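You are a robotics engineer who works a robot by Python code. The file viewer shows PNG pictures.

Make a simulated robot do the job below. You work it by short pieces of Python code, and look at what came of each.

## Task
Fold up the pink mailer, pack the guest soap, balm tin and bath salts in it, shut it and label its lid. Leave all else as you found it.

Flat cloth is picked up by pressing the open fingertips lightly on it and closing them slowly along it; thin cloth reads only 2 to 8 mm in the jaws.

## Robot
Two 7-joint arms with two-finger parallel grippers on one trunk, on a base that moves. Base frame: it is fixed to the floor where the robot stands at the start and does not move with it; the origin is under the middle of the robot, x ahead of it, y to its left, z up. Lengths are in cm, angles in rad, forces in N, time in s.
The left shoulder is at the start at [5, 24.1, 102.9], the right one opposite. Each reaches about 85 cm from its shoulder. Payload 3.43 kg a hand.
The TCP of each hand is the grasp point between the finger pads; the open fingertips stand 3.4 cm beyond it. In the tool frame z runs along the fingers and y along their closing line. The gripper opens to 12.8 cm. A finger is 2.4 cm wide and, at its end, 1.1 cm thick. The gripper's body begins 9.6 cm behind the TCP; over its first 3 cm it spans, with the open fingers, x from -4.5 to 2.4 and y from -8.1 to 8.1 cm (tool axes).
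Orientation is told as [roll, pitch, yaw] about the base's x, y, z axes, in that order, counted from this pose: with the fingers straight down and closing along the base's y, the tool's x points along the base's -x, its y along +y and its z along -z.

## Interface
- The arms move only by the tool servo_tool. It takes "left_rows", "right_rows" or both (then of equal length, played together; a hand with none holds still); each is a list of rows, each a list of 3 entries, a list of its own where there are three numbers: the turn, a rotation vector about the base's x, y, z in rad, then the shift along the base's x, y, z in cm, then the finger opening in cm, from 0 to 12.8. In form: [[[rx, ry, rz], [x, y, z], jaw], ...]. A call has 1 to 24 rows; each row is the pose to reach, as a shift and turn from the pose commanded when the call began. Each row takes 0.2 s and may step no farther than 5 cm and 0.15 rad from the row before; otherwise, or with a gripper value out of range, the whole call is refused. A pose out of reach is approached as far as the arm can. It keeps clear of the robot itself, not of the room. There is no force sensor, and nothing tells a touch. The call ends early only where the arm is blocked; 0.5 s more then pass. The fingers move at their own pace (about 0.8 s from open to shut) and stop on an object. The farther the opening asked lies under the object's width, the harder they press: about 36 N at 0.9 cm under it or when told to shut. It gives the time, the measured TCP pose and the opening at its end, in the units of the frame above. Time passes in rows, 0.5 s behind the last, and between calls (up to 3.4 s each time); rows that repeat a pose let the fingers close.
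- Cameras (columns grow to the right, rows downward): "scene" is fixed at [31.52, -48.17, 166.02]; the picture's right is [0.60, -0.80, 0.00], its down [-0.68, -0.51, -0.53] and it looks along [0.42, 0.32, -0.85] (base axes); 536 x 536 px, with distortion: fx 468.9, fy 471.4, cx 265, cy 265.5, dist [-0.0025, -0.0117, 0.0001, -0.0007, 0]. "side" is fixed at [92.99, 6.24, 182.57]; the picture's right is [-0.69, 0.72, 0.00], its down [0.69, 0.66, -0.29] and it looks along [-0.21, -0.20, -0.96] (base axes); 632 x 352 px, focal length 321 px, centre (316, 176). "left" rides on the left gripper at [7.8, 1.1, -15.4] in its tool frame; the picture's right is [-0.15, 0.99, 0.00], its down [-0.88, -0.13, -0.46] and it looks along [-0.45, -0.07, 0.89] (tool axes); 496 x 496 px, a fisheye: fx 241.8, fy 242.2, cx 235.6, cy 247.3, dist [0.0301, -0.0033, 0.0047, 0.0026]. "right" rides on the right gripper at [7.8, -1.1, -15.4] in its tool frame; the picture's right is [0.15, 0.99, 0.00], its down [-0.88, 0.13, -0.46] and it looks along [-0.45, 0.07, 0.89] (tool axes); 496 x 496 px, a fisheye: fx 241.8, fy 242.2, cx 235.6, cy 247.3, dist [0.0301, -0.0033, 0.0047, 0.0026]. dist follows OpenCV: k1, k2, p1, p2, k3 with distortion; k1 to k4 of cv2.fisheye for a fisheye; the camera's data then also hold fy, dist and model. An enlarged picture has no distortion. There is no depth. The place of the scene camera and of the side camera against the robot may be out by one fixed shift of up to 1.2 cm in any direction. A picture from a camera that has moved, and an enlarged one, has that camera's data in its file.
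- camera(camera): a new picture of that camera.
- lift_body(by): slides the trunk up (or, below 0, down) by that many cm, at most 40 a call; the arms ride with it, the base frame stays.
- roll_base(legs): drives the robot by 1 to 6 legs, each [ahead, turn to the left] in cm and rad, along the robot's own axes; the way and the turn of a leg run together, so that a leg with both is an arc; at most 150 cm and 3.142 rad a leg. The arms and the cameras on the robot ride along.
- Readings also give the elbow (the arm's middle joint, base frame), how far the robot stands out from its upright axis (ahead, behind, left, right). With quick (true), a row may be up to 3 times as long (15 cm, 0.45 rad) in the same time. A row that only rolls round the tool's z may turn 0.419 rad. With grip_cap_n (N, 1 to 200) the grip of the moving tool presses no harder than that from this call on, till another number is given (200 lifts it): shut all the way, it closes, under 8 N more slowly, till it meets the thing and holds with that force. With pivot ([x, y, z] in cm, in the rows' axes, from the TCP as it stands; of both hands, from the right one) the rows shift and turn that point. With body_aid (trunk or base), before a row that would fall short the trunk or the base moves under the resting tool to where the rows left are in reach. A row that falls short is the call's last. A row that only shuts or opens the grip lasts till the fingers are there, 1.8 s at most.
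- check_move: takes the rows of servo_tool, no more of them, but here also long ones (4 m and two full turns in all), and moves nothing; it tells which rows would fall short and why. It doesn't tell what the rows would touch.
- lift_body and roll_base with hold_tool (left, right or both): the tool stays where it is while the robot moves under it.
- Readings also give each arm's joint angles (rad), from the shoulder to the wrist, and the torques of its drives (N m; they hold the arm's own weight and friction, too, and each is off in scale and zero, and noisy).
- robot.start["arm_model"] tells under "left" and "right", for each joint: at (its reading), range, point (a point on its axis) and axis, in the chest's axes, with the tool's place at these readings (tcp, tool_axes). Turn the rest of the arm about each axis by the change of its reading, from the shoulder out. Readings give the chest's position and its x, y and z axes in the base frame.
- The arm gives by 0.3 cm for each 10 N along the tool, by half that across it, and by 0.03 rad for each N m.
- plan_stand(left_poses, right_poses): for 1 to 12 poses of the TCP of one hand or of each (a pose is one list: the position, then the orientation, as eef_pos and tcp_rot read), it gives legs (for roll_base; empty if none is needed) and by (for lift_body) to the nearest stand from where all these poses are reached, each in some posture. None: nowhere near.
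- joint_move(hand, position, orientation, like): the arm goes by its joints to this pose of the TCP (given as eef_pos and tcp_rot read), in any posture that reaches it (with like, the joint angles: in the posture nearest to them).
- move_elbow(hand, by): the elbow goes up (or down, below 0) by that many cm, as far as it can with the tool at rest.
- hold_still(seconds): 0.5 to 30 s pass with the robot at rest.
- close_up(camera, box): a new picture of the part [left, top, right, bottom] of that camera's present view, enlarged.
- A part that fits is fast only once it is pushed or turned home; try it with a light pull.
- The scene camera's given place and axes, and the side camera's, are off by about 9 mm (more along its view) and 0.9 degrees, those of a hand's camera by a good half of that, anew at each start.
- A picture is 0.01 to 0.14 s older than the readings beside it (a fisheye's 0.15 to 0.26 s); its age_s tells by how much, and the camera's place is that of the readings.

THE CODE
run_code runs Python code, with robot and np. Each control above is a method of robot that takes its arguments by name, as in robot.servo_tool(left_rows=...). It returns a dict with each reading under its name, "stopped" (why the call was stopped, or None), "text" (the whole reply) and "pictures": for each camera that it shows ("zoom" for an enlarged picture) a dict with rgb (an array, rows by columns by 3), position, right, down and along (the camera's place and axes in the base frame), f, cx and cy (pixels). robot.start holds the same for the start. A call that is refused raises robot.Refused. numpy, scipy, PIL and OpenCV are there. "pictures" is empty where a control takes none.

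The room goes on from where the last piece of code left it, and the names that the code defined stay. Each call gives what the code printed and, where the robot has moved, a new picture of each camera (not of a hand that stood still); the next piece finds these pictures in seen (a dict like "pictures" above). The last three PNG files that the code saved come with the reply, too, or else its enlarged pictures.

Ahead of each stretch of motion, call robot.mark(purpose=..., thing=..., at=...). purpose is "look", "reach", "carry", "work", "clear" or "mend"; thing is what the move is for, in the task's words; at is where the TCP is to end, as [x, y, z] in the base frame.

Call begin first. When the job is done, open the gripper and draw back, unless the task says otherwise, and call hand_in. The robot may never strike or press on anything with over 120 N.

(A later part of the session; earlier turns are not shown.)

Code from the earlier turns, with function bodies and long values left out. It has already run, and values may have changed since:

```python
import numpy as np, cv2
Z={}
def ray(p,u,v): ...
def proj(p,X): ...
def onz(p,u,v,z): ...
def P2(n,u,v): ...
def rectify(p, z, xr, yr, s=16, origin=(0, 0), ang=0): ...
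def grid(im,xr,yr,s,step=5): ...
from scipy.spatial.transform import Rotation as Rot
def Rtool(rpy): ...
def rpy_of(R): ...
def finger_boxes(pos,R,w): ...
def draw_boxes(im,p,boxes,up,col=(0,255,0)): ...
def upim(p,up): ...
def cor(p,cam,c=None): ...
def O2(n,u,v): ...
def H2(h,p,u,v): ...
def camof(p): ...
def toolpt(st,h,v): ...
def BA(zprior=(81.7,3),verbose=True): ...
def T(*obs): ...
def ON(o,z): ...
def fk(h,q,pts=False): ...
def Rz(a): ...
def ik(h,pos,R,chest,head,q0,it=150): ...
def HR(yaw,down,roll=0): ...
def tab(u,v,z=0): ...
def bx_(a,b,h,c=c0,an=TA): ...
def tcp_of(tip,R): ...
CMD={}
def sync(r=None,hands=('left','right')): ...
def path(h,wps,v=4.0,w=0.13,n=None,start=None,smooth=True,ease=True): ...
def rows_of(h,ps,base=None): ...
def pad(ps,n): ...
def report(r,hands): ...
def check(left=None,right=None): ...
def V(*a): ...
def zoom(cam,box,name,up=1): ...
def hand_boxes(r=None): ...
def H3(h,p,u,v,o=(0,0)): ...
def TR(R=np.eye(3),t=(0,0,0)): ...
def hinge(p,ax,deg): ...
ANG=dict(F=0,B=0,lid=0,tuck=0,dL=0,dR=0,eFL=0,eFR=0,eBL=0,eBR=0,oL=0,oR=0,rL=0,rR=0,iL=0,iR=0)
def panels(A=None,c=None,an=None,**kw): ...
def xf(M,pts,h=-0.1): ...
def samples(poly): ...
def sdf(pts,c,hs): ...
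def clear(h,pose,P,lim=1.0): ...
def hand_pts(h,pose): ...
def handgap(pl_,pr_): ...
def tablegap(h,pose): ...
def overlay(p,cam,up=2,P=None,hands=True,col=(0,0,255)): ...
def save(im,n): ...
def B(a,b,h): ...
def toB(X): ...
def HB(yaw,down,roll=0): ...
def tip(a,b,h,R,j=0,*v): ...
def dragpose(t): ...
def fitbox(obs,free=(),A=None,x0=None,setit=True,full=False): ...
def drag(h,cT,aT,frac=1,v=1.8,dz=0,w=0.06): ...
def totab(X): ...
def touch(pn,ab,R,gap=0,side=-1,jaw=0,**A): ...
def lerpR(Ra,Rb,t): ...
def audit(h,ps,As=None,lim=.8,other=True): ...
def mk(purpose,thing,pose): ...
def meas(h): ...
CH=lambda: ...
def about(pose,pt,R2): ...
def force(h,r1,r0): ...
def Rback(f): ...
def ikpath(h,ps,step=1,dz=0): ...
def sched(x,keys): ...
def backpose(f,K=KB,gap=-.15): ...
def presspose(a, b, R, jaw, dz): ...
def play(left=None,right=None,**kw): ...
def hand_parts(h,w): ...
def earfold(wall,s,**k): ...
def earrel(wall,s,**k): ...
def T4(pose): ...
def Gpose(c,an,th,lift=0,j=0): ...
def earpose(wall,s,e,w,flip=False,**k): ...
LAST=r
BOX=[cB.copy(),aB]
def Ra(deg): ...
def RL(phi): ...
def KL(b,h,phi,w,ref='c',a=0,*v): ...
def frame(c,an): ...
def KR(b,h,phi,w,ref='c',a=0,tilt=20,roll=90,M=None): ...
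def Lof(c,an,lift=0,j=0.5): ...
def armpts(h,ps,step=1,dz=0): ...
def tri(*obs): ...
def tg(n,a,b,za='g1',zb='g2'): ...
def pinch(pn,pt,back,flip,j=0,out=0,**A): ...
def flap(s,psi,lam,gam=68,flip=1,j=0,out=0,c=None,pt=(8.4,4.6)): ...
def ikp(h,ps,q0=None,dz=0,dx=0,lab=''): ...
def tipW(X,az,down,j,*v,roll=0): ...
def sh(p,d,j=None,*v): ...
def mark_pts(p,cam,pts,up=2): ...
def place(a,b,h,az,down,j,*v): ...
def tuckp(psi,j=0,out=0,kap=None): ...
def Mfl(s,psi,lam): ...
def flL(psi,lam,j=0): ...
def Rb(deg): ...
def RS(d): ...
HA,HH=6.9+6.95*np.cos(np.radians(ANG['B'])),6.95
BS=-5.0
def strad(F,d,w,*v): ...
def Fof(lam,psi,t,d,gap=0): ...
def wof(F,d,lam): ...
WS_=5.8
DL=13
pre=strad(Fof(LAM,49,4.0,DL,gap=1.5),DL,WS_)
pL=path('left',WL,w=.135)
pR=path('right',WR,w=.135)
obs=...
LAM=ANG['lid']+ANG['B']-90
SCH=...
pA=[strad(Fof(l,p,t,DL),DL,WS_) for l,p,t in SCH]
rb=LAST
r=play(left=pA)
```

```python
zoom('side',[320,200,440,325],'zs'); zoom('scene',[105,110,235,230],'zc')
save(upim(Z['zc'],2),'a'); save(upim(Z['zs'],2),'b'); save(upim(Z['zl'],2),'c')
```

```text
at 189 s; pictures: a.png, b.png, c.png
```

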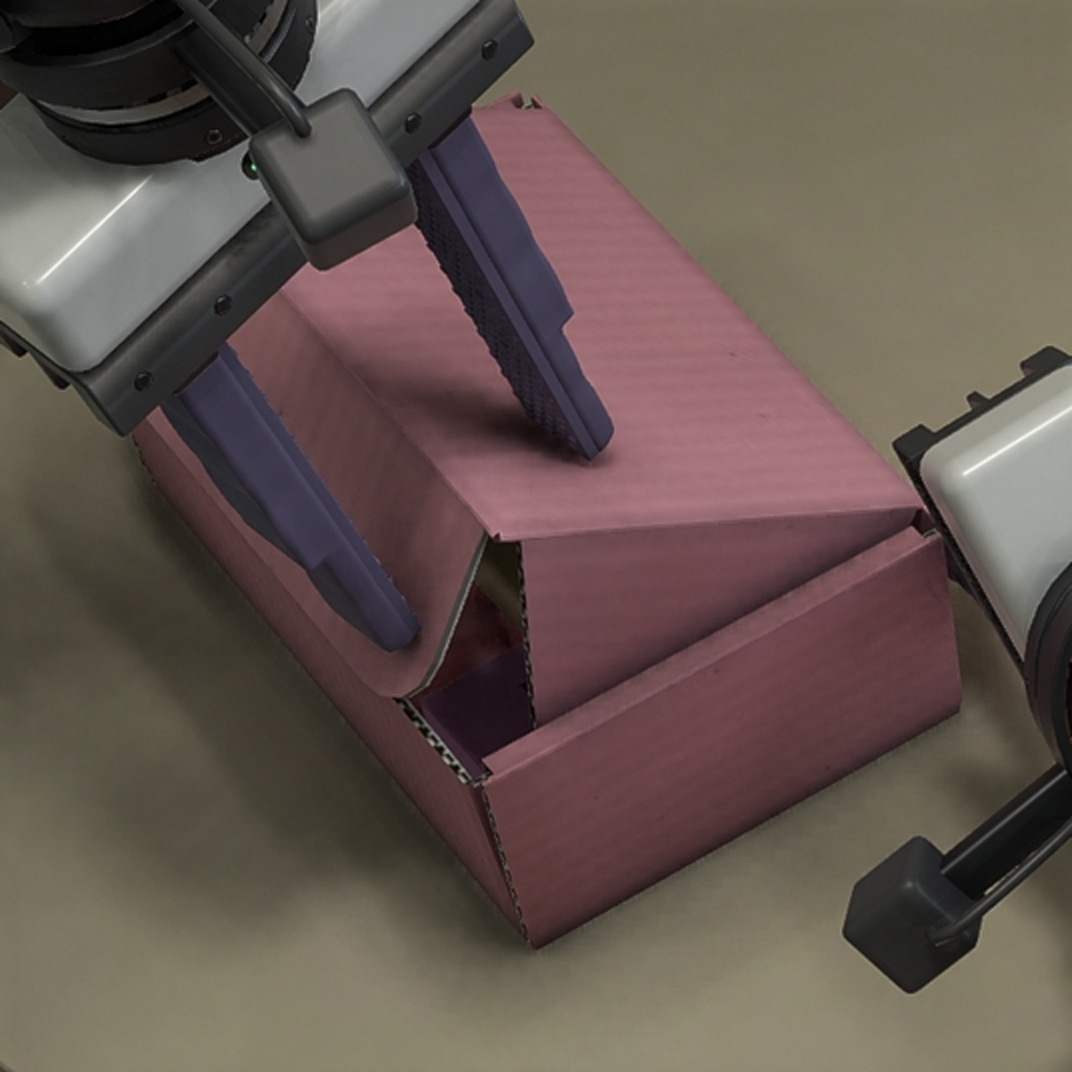

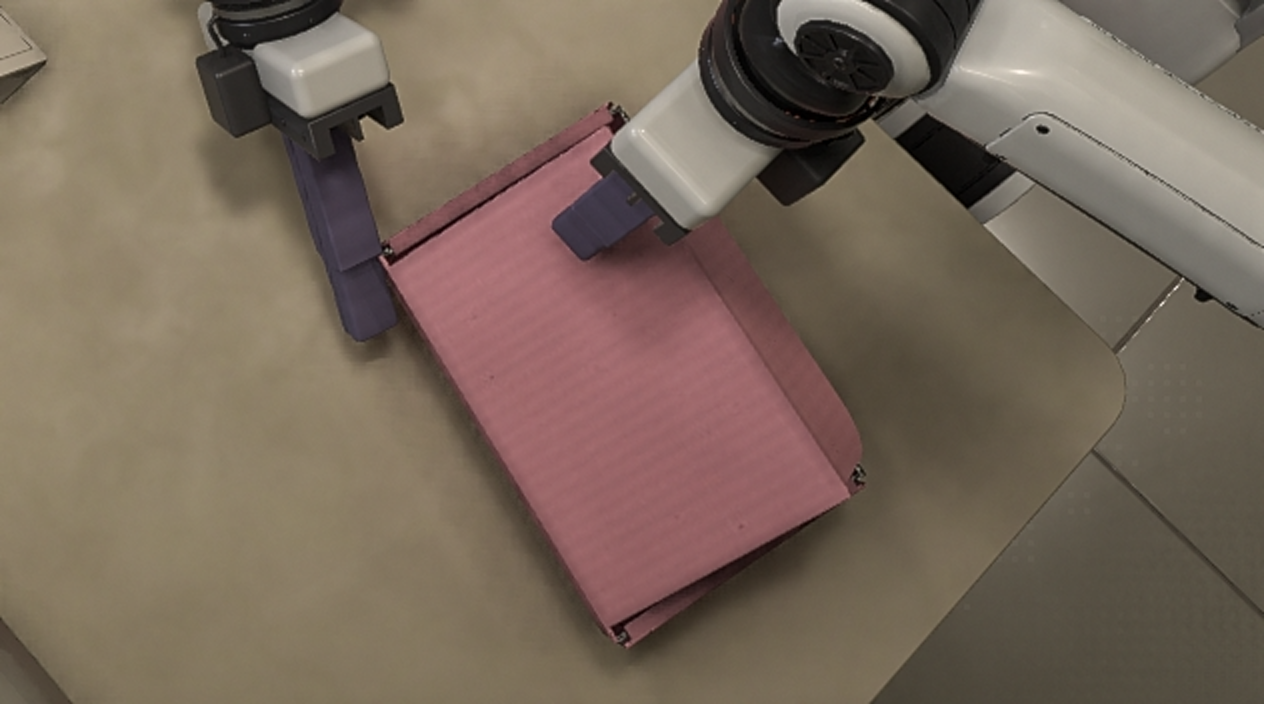

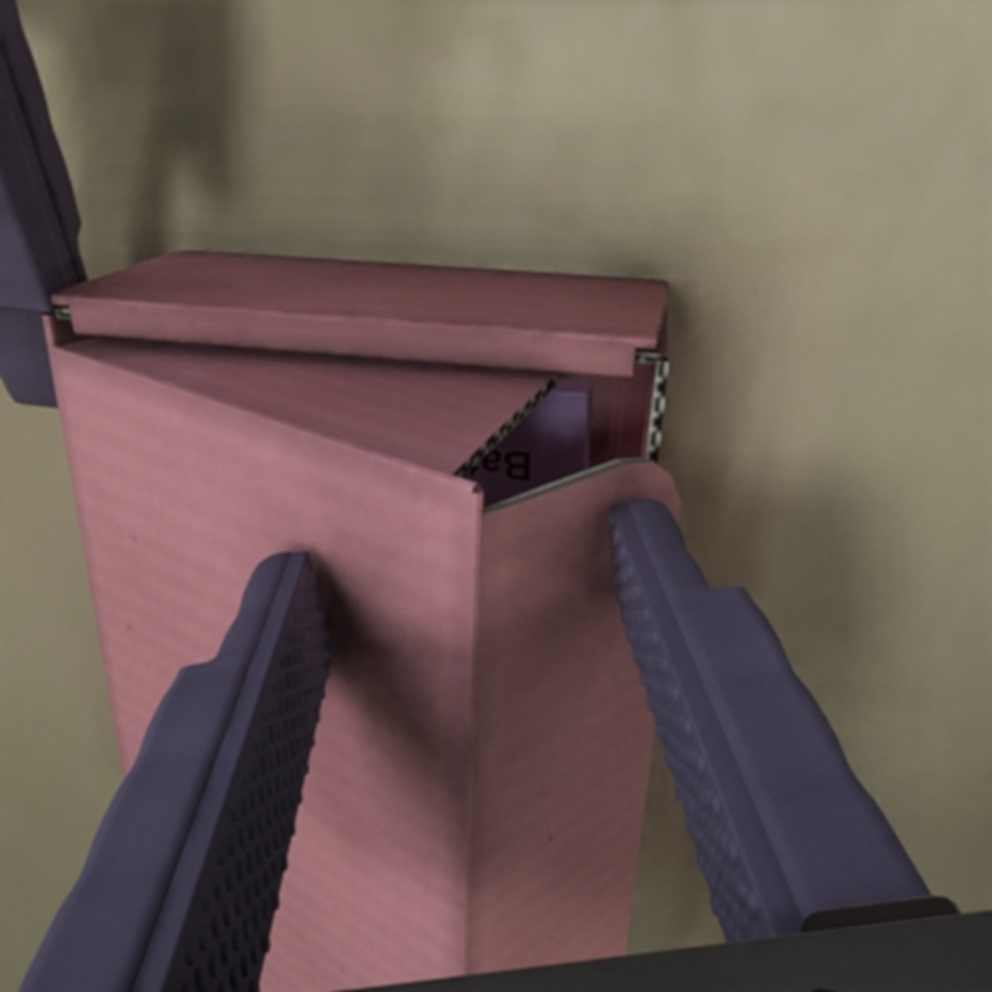

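```python
obs=[('oR',(-7,-17.65,-.1),O2('zc',487,782)),('oR',(-7,-10.8,-.1),O2('zc',535,946)),('oR',(7,-17.65,-.1),O2('zc',940,536)),('oR',(7,-10.8,-.1),O2('zc',960,709)),('oL',(7,17.65,-.1),O2('zc',519,96)),('F',(-13.8,-10.5,-.1),O2('zc',472,781)),
('lid',(27.15,-9.75,-.1),O2('zc',497,537)),('oR',(-7,-17.65,-.1),O2('zs',609,103)),('oR',(7,-17.65,-.1),O2('zs',383,244)),('oL',(7,17.65,-.1),O2('zs',626,646)),('oL',(-7,17.65,-.1),O2('zs',865,485)),('lid',(27.15,9.75,-.1),O2('zs',850,493)),
('oR',(7,-17.65,-.1),O2('zl',53,300)),('oR',(-7,-17.65,-.1),O2('zl',657,343)),('F',(-13.8,-10.5,-.1),O2('zl',662,362)),('lid',(27.15,-9.75,-.1),O2('zl',477,488)),('tuck',(31.4,-9.3,-.1),O2('zl',620,461)),('tuck',(31.4,-9.3,-.1),O2('zc',437,662))]
Bprev=[BOX[0].copy(),BOX[1]]
ANG['tuck']=92
fitbox(obs,('lid','tuck','F'))
P=panels(); print('lam',ANG['lid']+ANG['B']-90,'tuck tip',toB(xf(P['tuck'][0],[(33.45,0)],-.1)[0]),'crease',toB(xf(P['tuck'][0],[(27.15,0)],-.1)[0]))
m=meas('left')
for s in (1,-1):
    for x in (1,-1): print(s,x,toB(m[0]+m[1]@V(x*.9,s*m[2]/2,3.4)))
print(clear('left',m,P,1.0)); mr=meas('right'); print(clear('right',mr,P,1.0),toB(mr[0]+3.4*mr[1][:,2]))
save(overlay(Z['zl'],'left',2),'a'); save(overlay(Z['zc'],'scene',2),'b')
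```

```text
box [78.22 17.65 82.28] yaw -15.21  {'lid': np.float64(62.0), 'tuck': np.float64(87.2), 'F': np.float64(87.5)} res [0.15 0.12 0.05 0.06 0.04 0.05 0.05 0.19 0.14 0.04 0.02 0.17 0.06 0.11
 0.13 0.12 0.15 0.1 ]
lam 60.46435196489807 tuck tip [-7.86  0.    8.08] crease [-4.49  0.   13.4 ]
1 1 [-6.54 -8.31 10.33]
1 -1 [-6.86 -6.54 10.33]
-1 1 [-0.86 -7.28 11.64]
-1 -1 [-1.18 -5.51 11.63]
[(-0.02, 'tip-', 'lid'), (-0.01, 'tip+', 'tuck')]
[(-0.03, 'fing+', 'B'), (0.03, 'fing+', 'eBR'), (0.04, 'fing+', 'oR'), (0.18, 'tip+', 'B'), (0.19, 'tip+', 'eBR'), (0.3, 'tip+', 'oR'), (0.35, 'fing+', 'lid'), (0.38, 'fing+', 'rR'), (0.39, 'fing-', 'oR'), (0.41, 'fing+', 'dR'), (0.43, 'tip-', 'oR'), (0.46, 'tip-', 'B'), (0.46, 'tip-', 'eBR'), (0.47, 'fing+', 'iR'), (0.59, 'fing-', 'B'), (0.59, 'fing-', 'eBR'), (0.71, 'tip+', 'iR'), (0.71, 'tip+', 'rR'), (0.78, 'tip+', 'lid'), (0.86, 'tip+', 'dR')] [ 9.35 -7.76  3.42]
at 189 s; pictures: a.png, b.png
```

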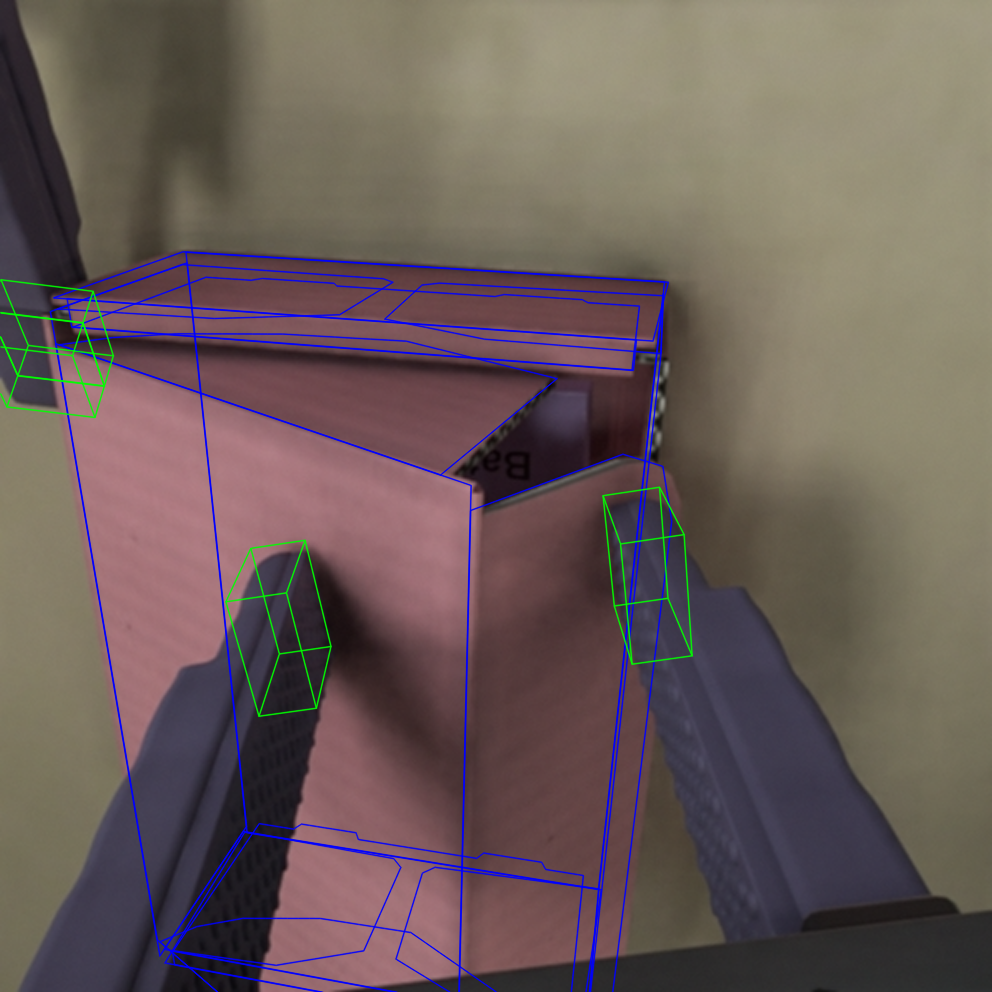

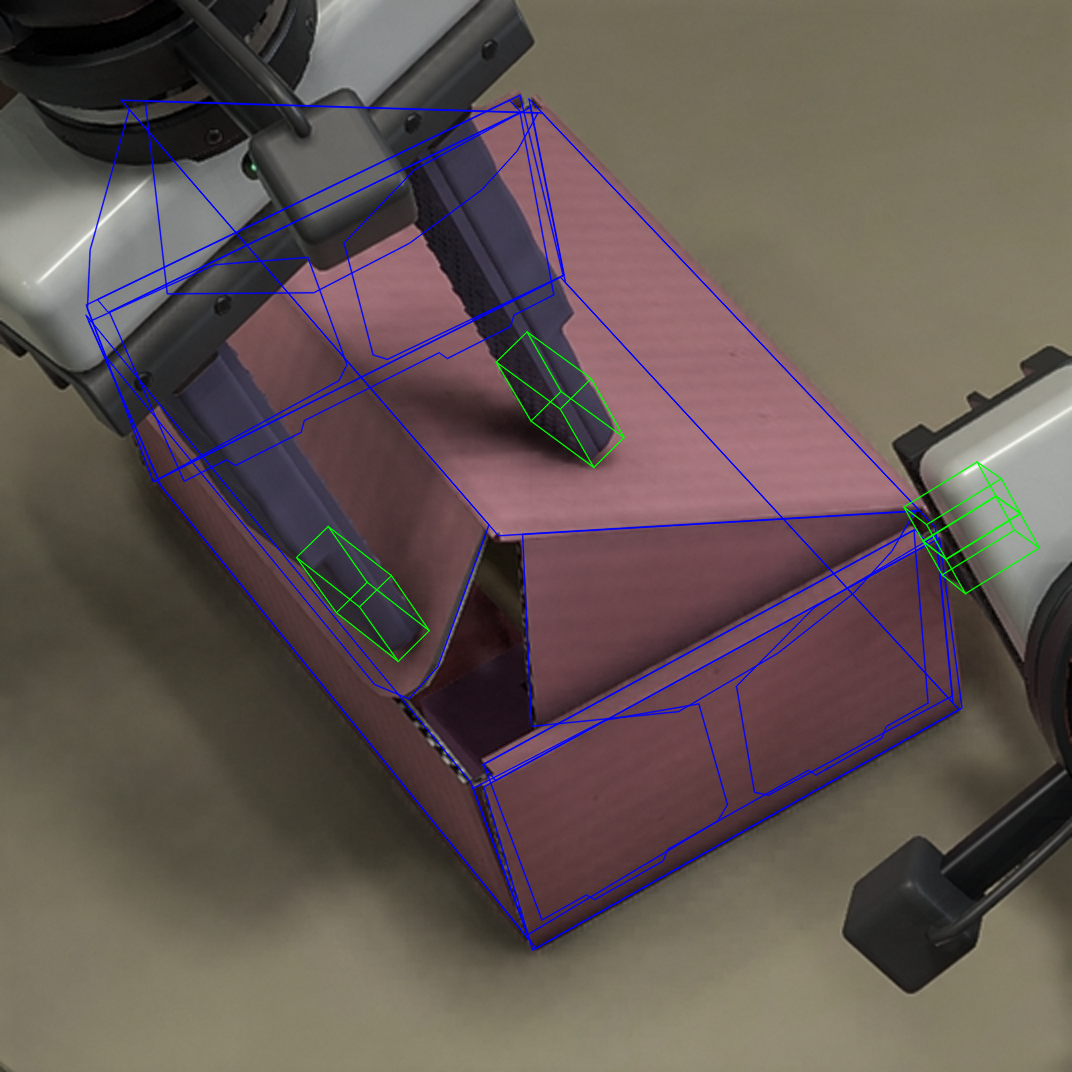

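```python
ea=Rz(BOX[1])[:,0]; c=CMD['left']
pA=[sh(c,ea*d+V(0,0,z),j) for d,z,j in [(.2,0,5.45),(.42,0,5.3),(.65,0,5.15),(.85,0,5.1),(.98,0,5.1)]]
mk('mend','tuck flap of the mailer',pA[-1]); rb2=LAST
r=play(left=pA)
print(force('left',r,rb),force('right',r,rb))
zoom('side',[320,200,440,325],'zs'); zoom('scene',[105,110,235,230],'zc'); zoom('left',[140,130,340,310],'zl'); zoom('right',[230,0,450,240],'zr')
save(upim(Z['zc'],2),'a'); save(upim(Z['zr'],2),'b'); save(upim(Z['zl'],2),'c')
```

```text
t 190.0 rows 5
left tcp [72.86 11.9  96.41] dev [-0.29 -0.08 -0.27] rotdev [ 0.   0.6 -0.1] w 5.2 q [ 1.91  0.08 -1.66  1.39 -1.44  1.52 -0.26] tq [11.97  2.71  3.63 -4.12 -1.16 -0.98  0.07]
right tcp [83.89  5.18 87.53] dev [ 0.06 -0.17 -0.08] rotdev [ 0.2  0.  -0.1] w 0.01 q [ 1.47  0.76 -1.68  1.4   2.35 -0.61  0.32] tq [12.98 -1.19  5.75  3.35  0.92 -0.46 -0.15]
[ 3.96 -2.32 -0.36] [-2.77  2.24 -0.22]
at 190 s; pictures: scene, left, side, a.png, b.png, c.png
```

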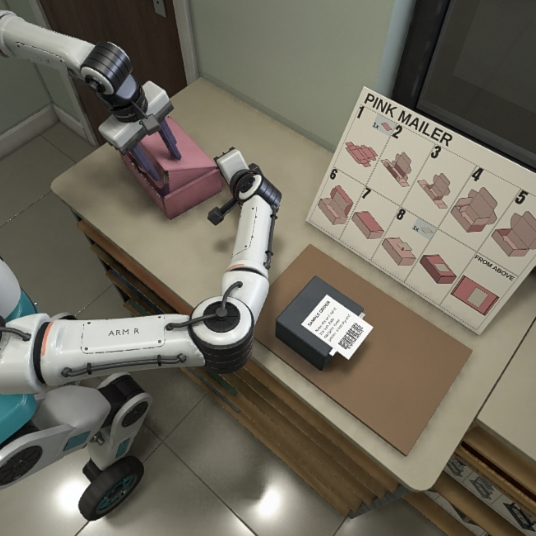

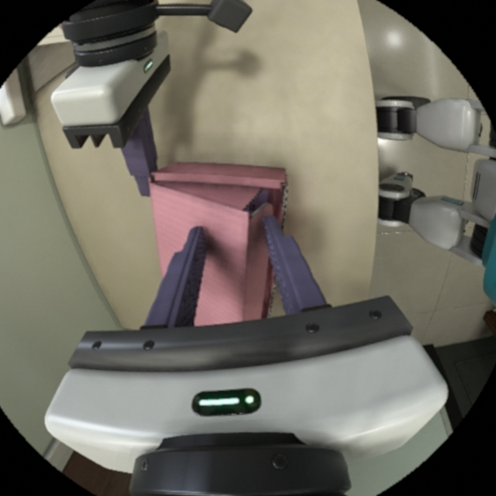

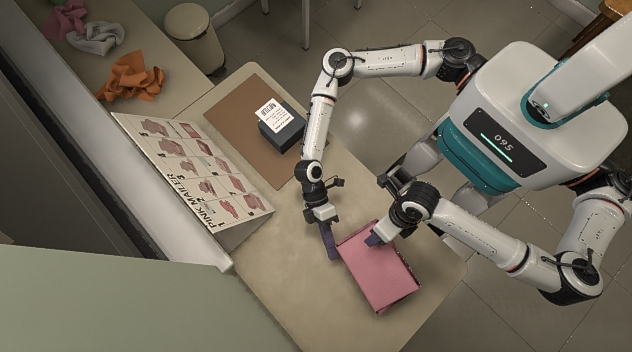

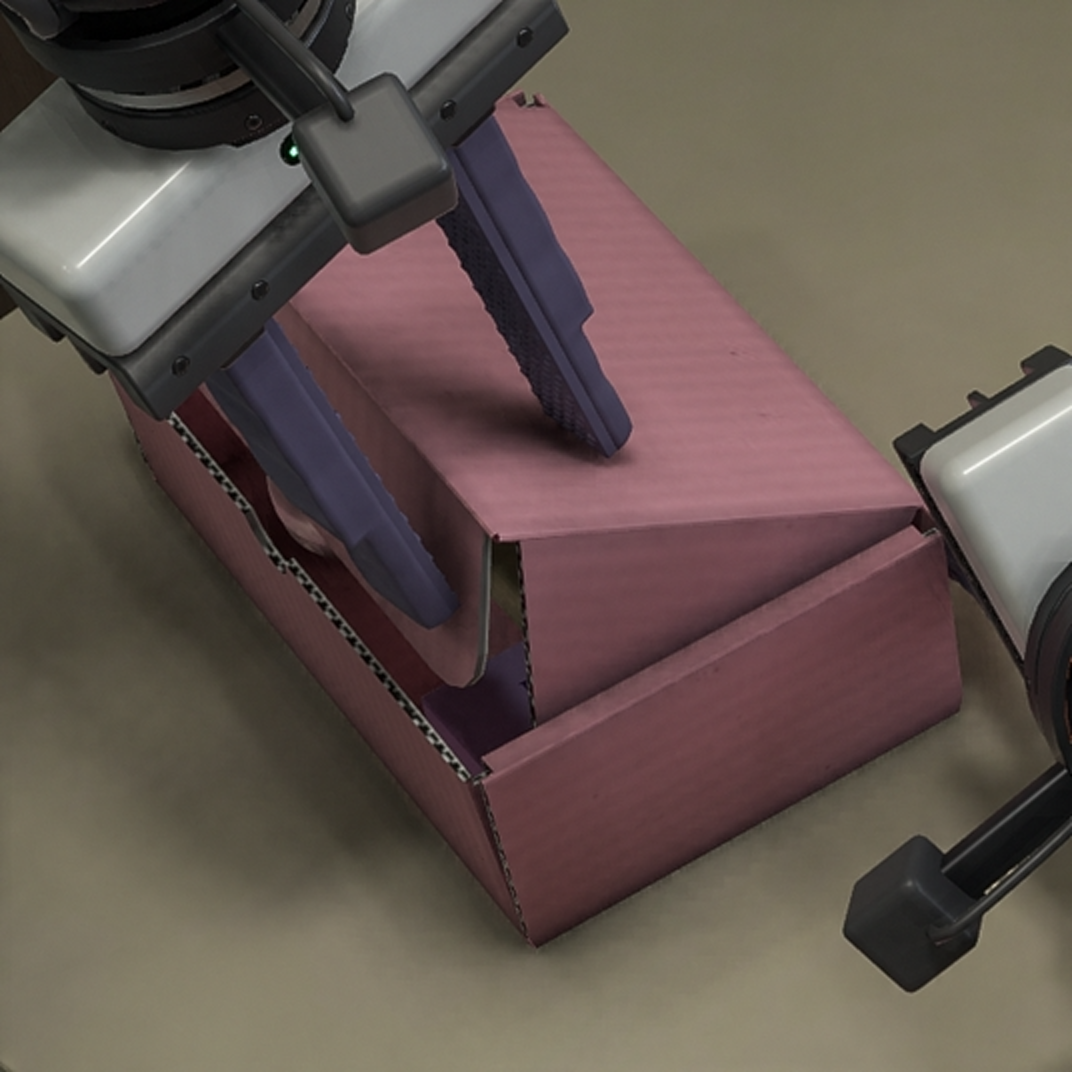

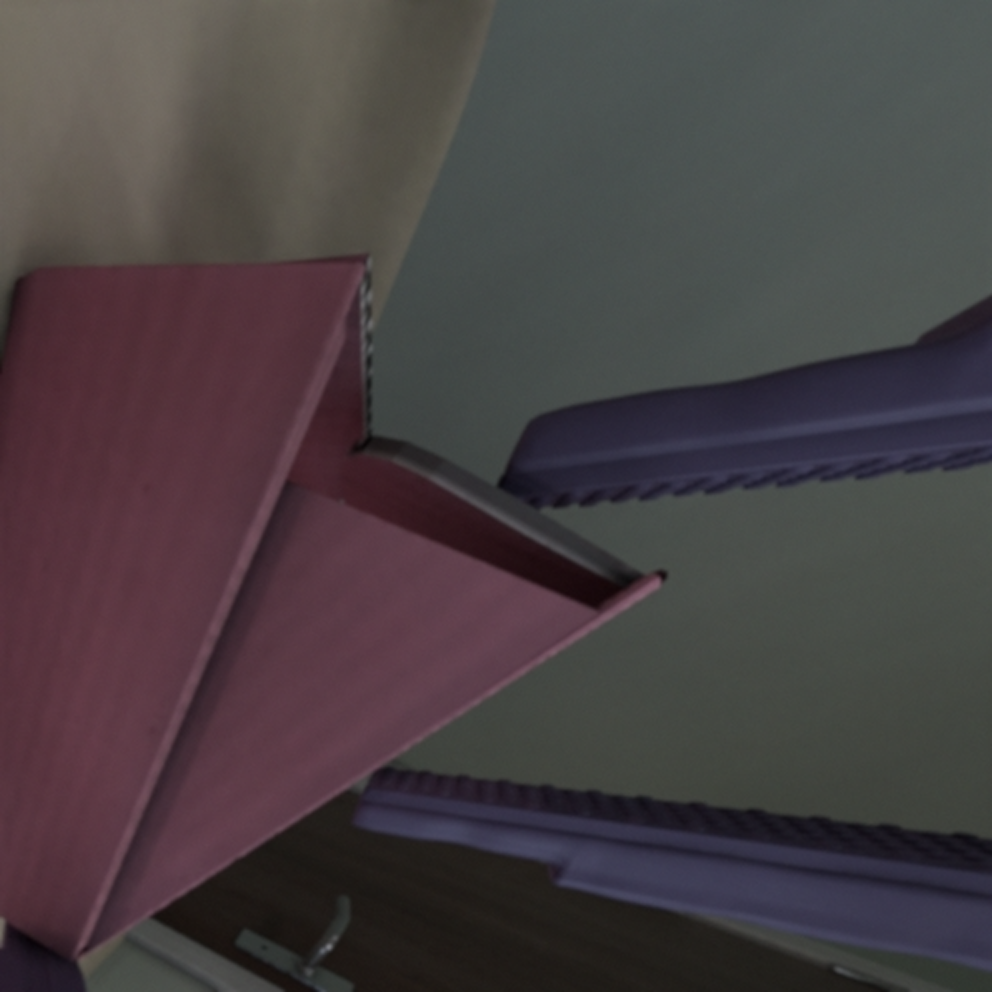

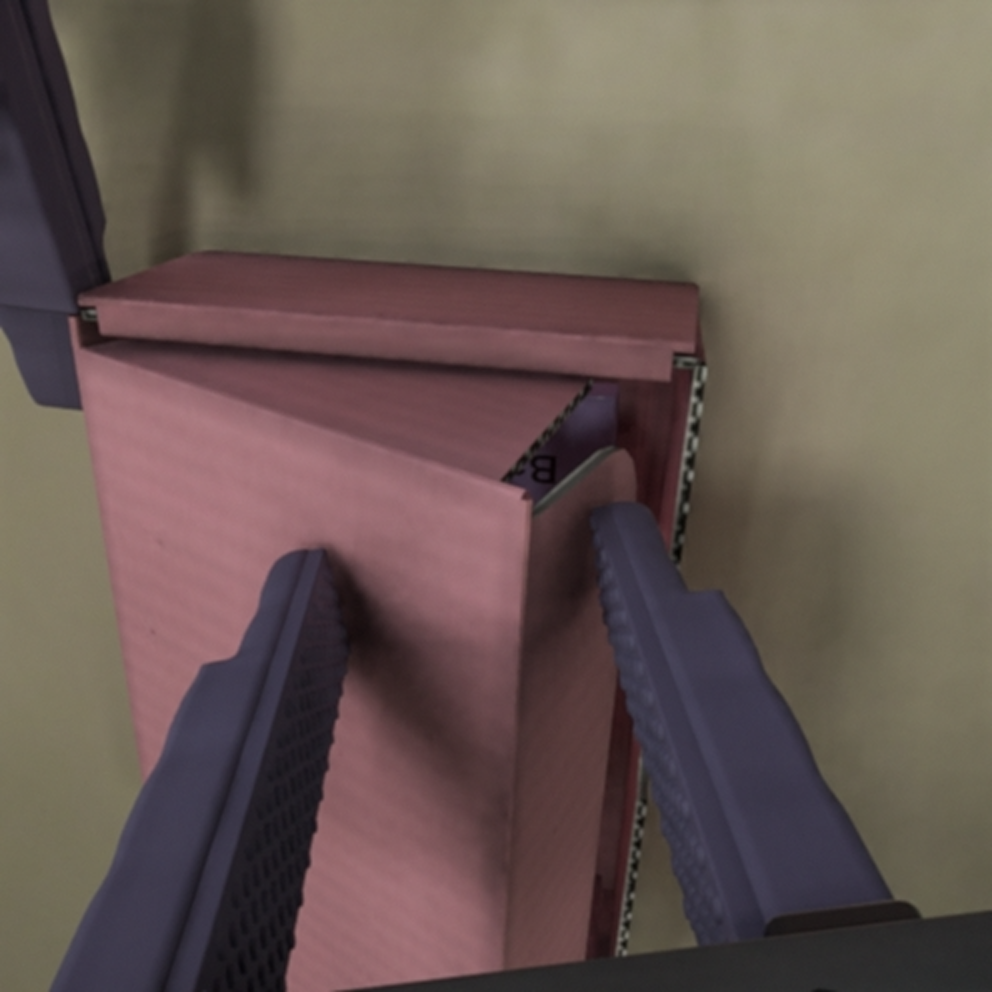

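```python
eb=Rz(BOX[1])[:,1]; Hh=B(HA,0,HH)
def swing(p,deg,j=None):
    Q=Rot.from_rotvec(-eb*np.radians(deg)).as_matrix(); return (Hh+Q@(p[0]-Hh),Q@p[1],p[2] if j is None else j)
c=CMD['left']; pB=[swing(c,d) for d in (1.2,3.2,5.4,7.6,9.2)]
print([toB(p[0]+3.4*p[1][:,2]).round(2) for p in pB],handgap(pB[-1],CMD['right']))
mk('work','lid of the mailer',pB[-1])
r=play(left=pB)
print(force('left',r,rb),force('right',r,rb))
m=meas('left')
for s in (1,-1):
    for x in (1,-1): print(s,x,toB(m[0]+m[1]@V(x*.9,s*m[2]/2,3.4)))
zoom('scene',[105,110,235,230],'zc'); zoom('left',[140,130,340,310],'zl'); zoom('right',[230,0,450,240],'zr')
save(upim(Z['zc'],2),'a'); save(upim(Z['zr'],2),'b'); save(upim(Z['zl'],2),'c')
```

```text
[array([-2.74, -6.65, 10.89]), array([-2.87, -6.65, 10.54]), array([-3.  , -6.65, 10.16]), array([-3.12, -6.65,  9.77]), array([-3.19, -6.65,  9.48])] (8.3, 'fing-', 'body')
t 191.3 rows 5
left tcp [71.76 12.25 94.82] dev [-0.37 -0.01 -0.09] rotdev [ 0.1  0.4 -0.5] w 5.16 q [ 1.93  0.14 -1.71  1.63 -1.6   1.41 -0.07] tq [11.24  3.46  3.41 -3.47 -1.06 -0.55  0.04]
right tcp [83.89  5.18 87.53] dev [ 0.06 -0.17 -0.08] rotdev [ 0.2  0.  -0.1] w 0.01 q [ 1.47  0.76 -1.68  1.4   2.35 -0.62  0.32] tq [13.42 -0.84  5.96  2.98  0.86 -0.32 -0.06]
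[ 3.47 -1.49 -1.03] [-2.46  1.57  0.2 ]
1 1 [-5.77 -8.1   8.46]
1 -1 [-6.08 -6.33  8.4 ]
-1 1 [-1.06 -7.22 10.36]
-1 -1 [-1.37 -5.45 10.3 ]
at 191 s; pictures: scene, left, side, a.png, b.png, c.png
```

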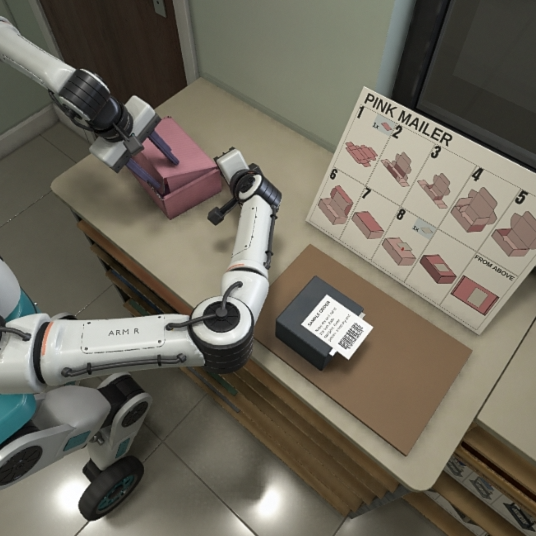

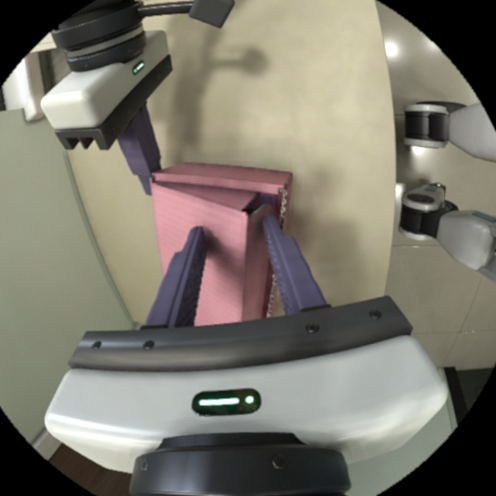

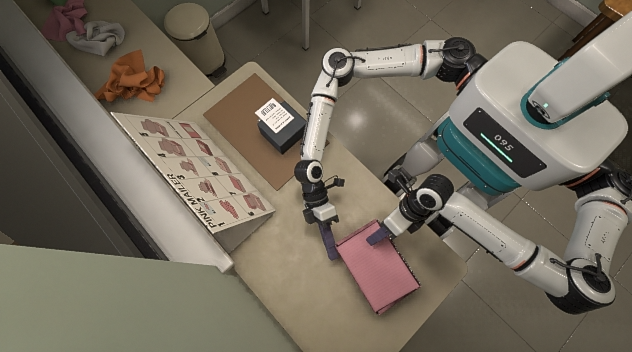

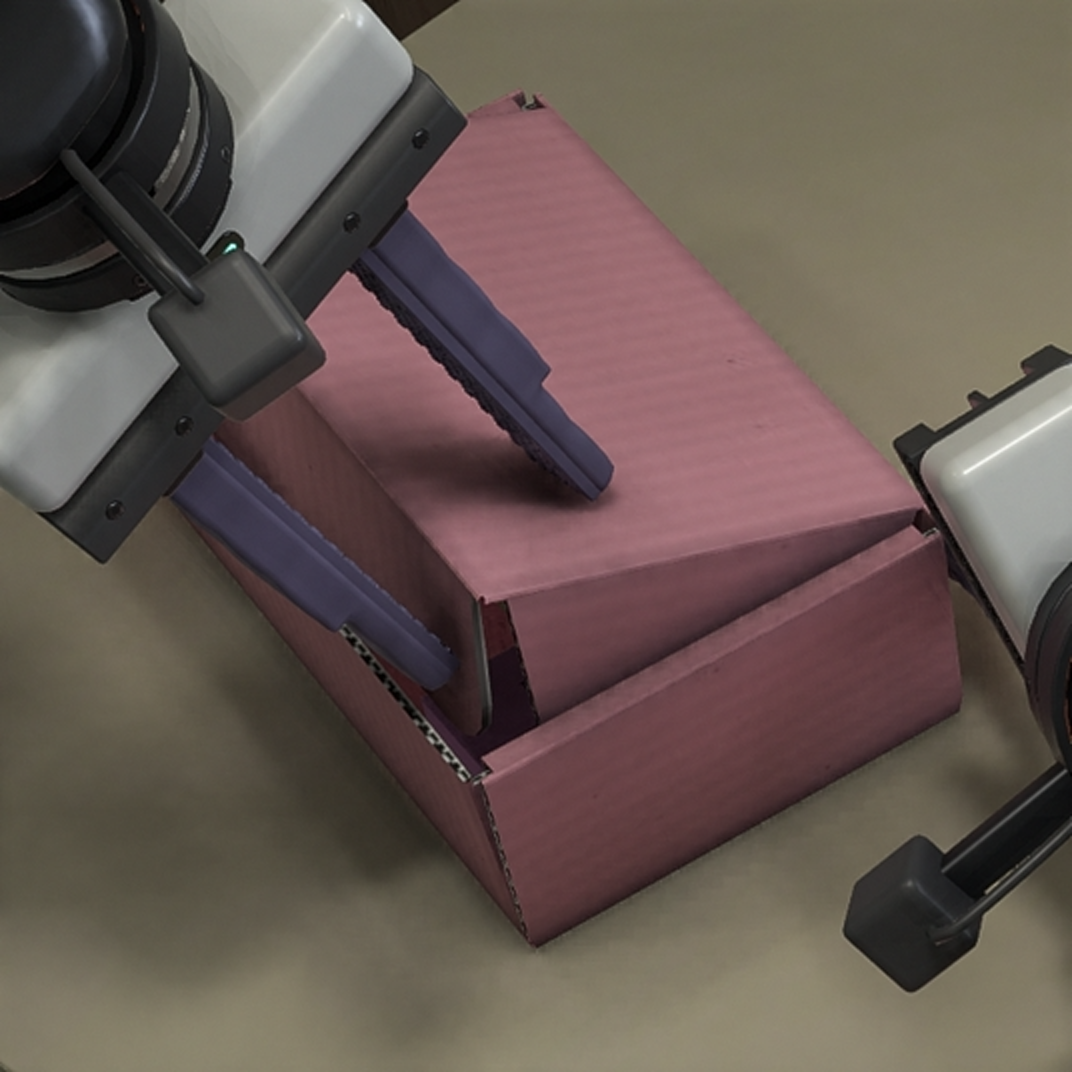

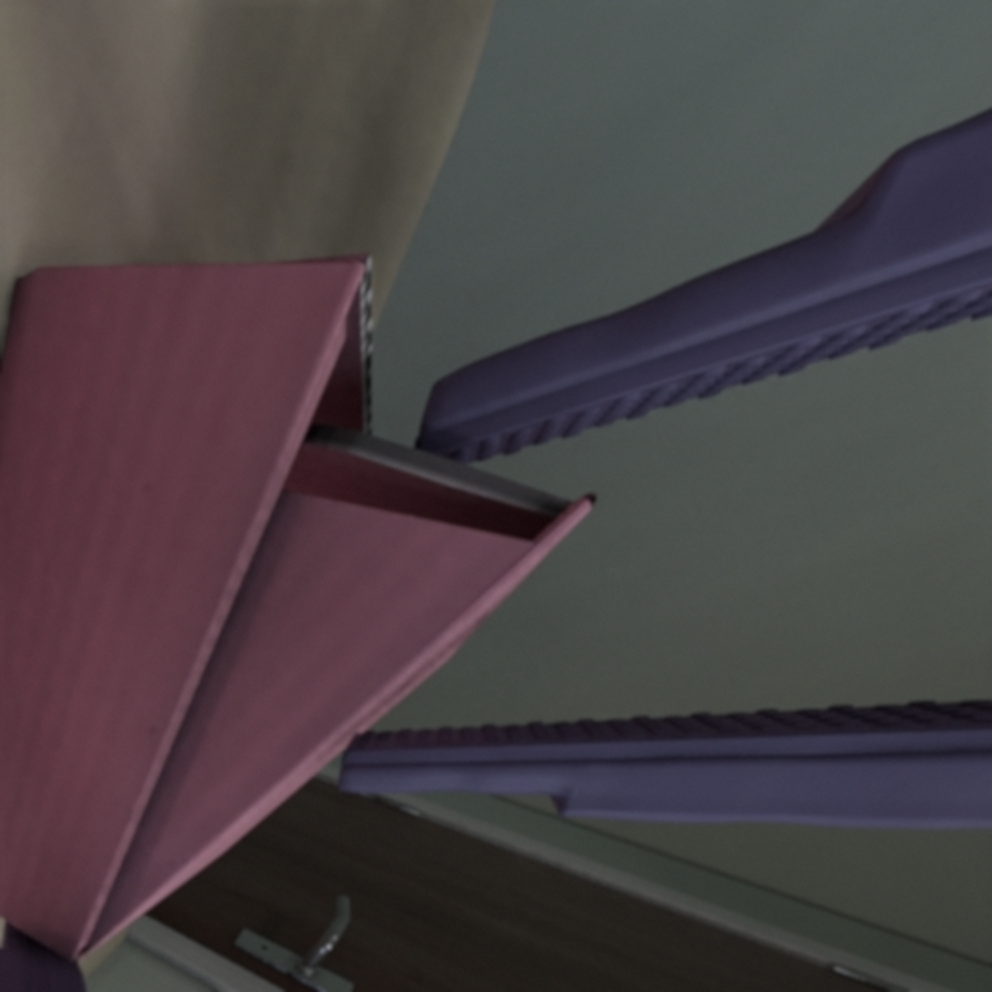

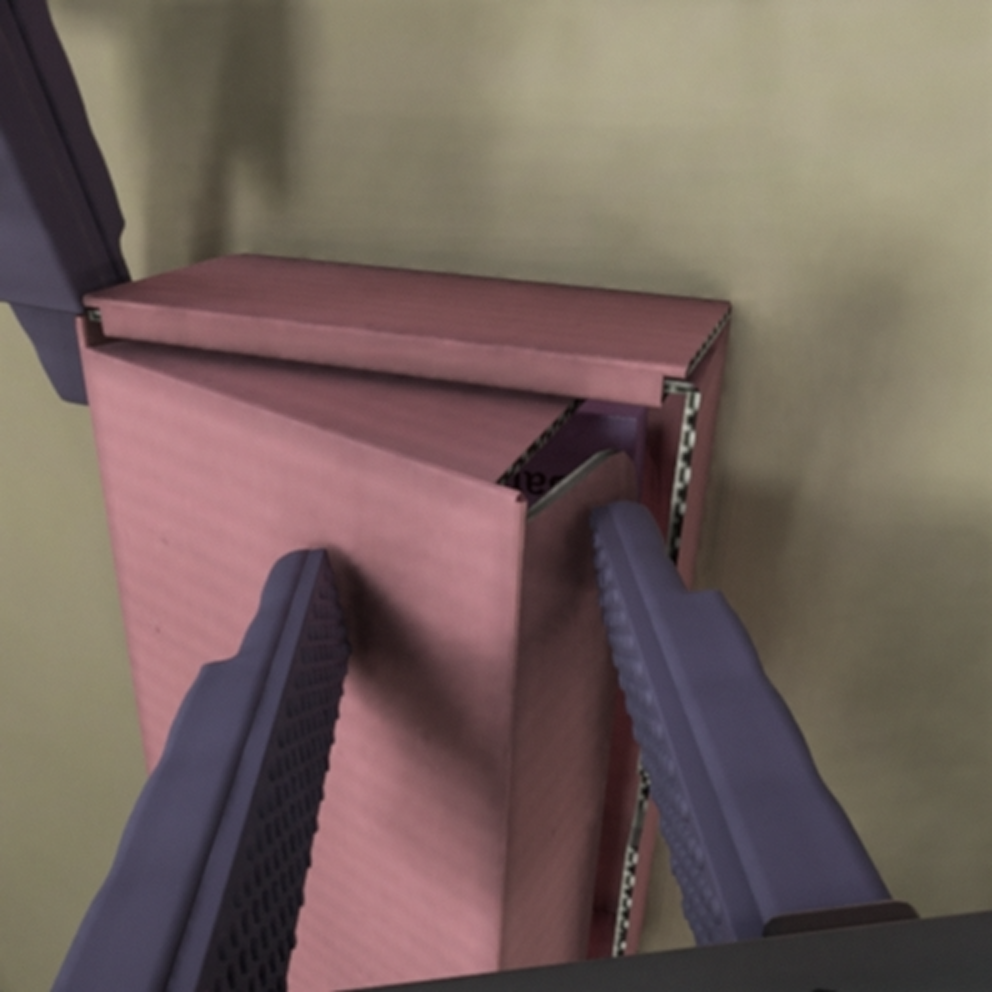

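```python
print(Hh,ea,eb,HA,HH,BS,toB(Hh))
zoom('scene',[105,110,235,230],'s'); zoom('side',[320,200,440,325],'d')
save(upim(Z['s'],2),'a'); save(upim(Z['d'],2),'b')
p=robot.camera(camera='left')['pictures']['left']; save(upim(p,2),'c')
```

```text
[85.06 15.79 89.23] [ 0.96 -0.26 -0.  ] [0.26 0.96 0.  ] 7.081929790739719 6.95 -5.0 [7.08 0.   6.95]
at 191 s; pictures: a.png, b.png, c.png
```

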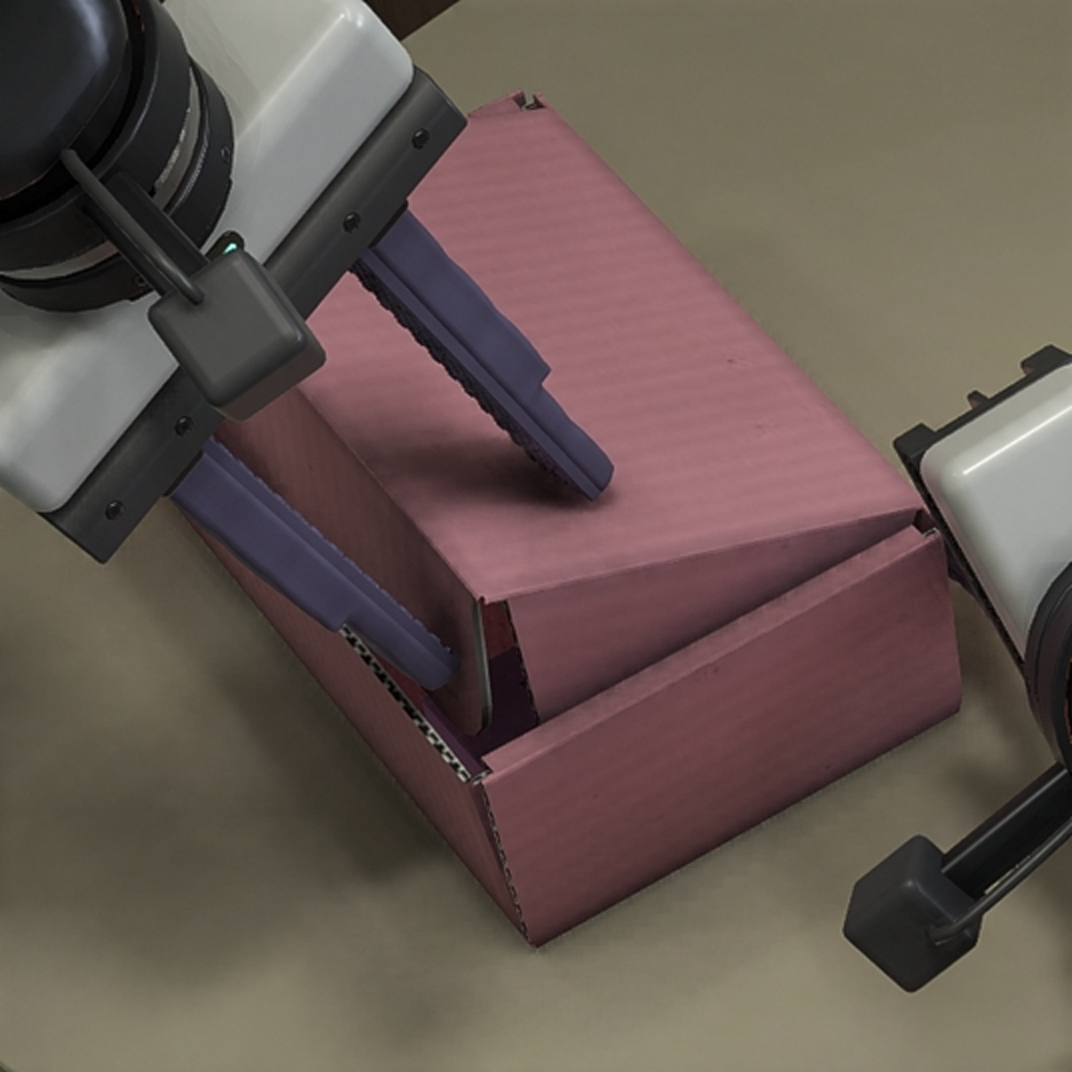

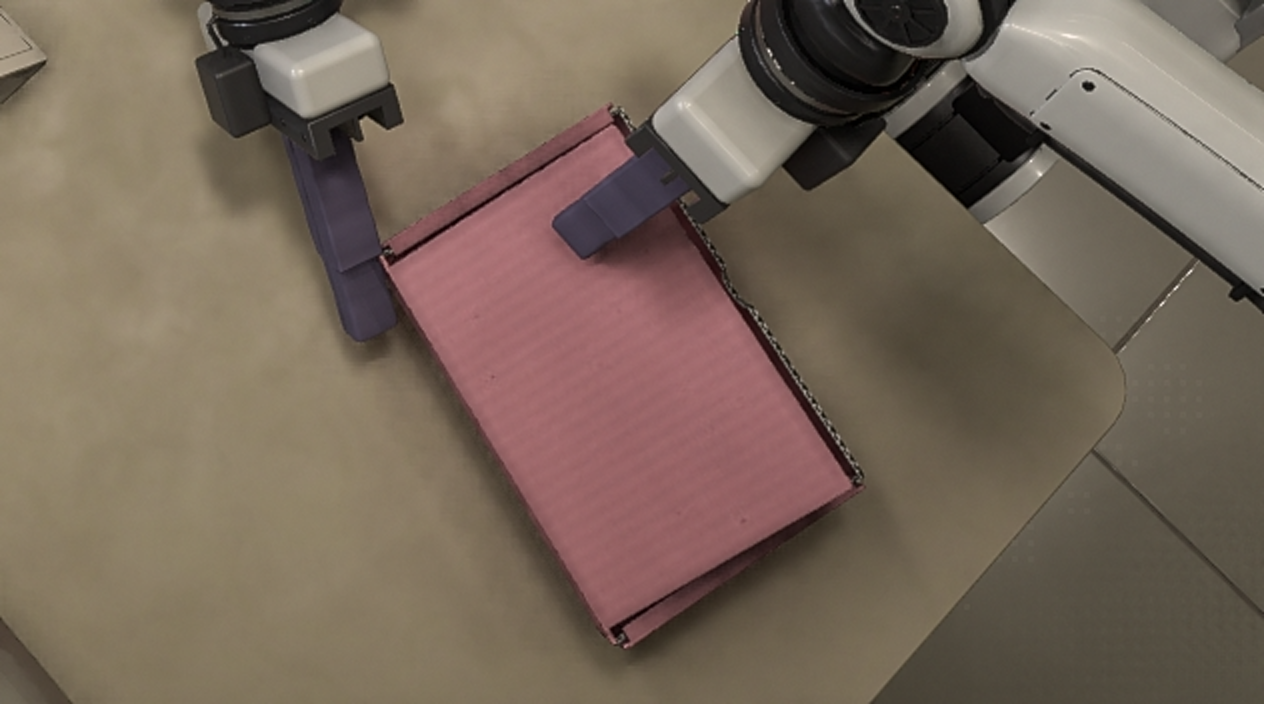

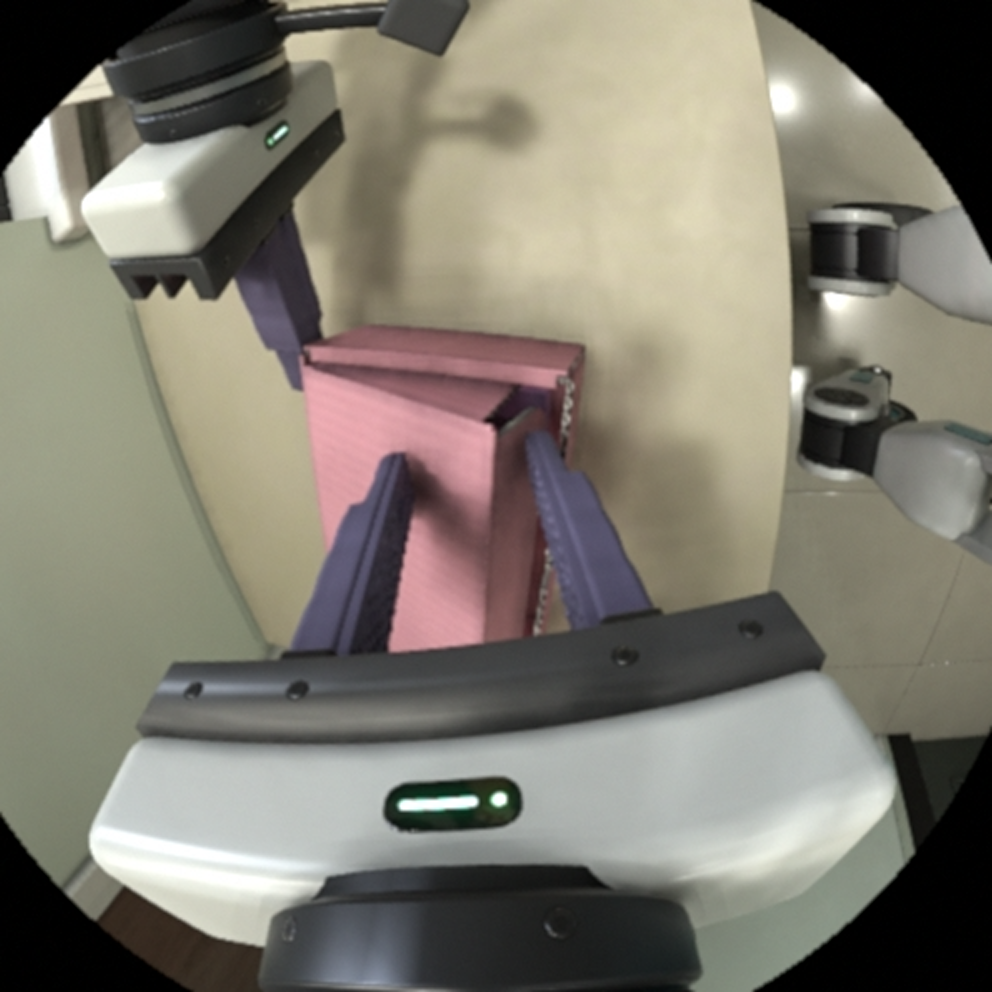

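```python
p0,R0c,w0=CMD['left']
# back finger = +y or -y of the tool
for s in (1,-1): print(s,toB(p0+3.4*R0c[:,2]+s*w0/2*R0c[:,1]).round(2))
sb=-1 if toB(p0-R0c[:,1])[0]>toB(p0+R0c[:,1])[0] else 1
K0=toB(p0+3.4*R0c[:,2]+sb*w0/2*R0c[:,1]); print(sb,K0)
d0=np.degrees(np.arcsin(abs(R0c[2,1])))
def backK(a,b,h,d,w,psi,*v):
    R=Rz(np.radians(psi))@RS(d); X=B(a,b,h)-sb*w/2*R[:,1]; return (tcp_of(X,R),R,w)+v
psi0=np.degrees(Rot.from_matrix(R0c@RS(d0).T).as_rotvec()); print(d0,psi0)
def lidpt(l,s=8.8,t=.2):
    l=np.radians(l); return HA-s*np.sin(l)+t*np.cos(l),HH+s*np.cos(l)+t*np.sin(l)
W=[]
for l,d,w,ps_,t in [(73,14,5.6,9,.25),(80,6,5.9,6,.2),(86,-1,5.9,3,.2),(91,-5,5.9,0,.15)]:
    a,h=lidpt(l,8.8,t); W.append(backK(a,K0[1],h,d,w,ps_,1.0))
PS=path('left',W,w=.075)
for p in PS: print(toB(p[0]+3.4*p[1][:,2]+sb*p[2]/2*p[1][:,1]).round(2),toB(p[0]+3.4*p[1][:,2]-sb*p[2]/2*p[1][:,1]).round(2),round(p[2],2),handgap(p,CMD['right']))
check(left=PS); ikp('left',PS)
```

```text
1 [-5.51 -7.11  8.52]
-1 [-0.87 -6.2  10.44]
-1 [-0.87 -6.2  10.44]
22.03788643661108 [-1.65  0.28 10.39]
[-1.   -6.22 10.29] [-5.85 -7.11  8.51] 5.24 (8.2, 'fing-', 'body')
[-1.21 -6.22  9.93] [-6.42 -7.08  8.44] 5.49 (8.2, 'fing-', 'body')
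[-1.33 -6.21  9.49] [-6.84 -7.    8.34] 5.68 (8.1, 'fing-', 'body')
[-1.48 -6.2   8.93] [-7.22 -6.87  8.14] 5.83 (8.1, 'fing-', 'body')
[-1.63 -6.21  8.4 ] [-7.49 -6.73  8.  ] 5.9 (8.0, 'fing-', 'body')
[-1.67 -6.2   7.91] [-7.56 -6.56  7.91] 5.9 (7.8, 'fing-', 'body')
[-1.71 -6.2   7.29] [-7.6  -6.32  7.64] 5.9 (7.3, 'body', 'body')
[-1.72 -6.2   6.95] [-7.6  -6.2   7.46] 5.9 (6.9, 'body', 'body')
8 rows: every row is in reach
 left max err 0.0 at 1/8, min margin 0.40 at 7 q [ 1.85 -0.   -1.76  1.1  -1.17  1.59 -0.67] elbow [ 61.  39. 117.] wrist [ 74.  12. 116.]
at 191 s; pictures: scene, side
```

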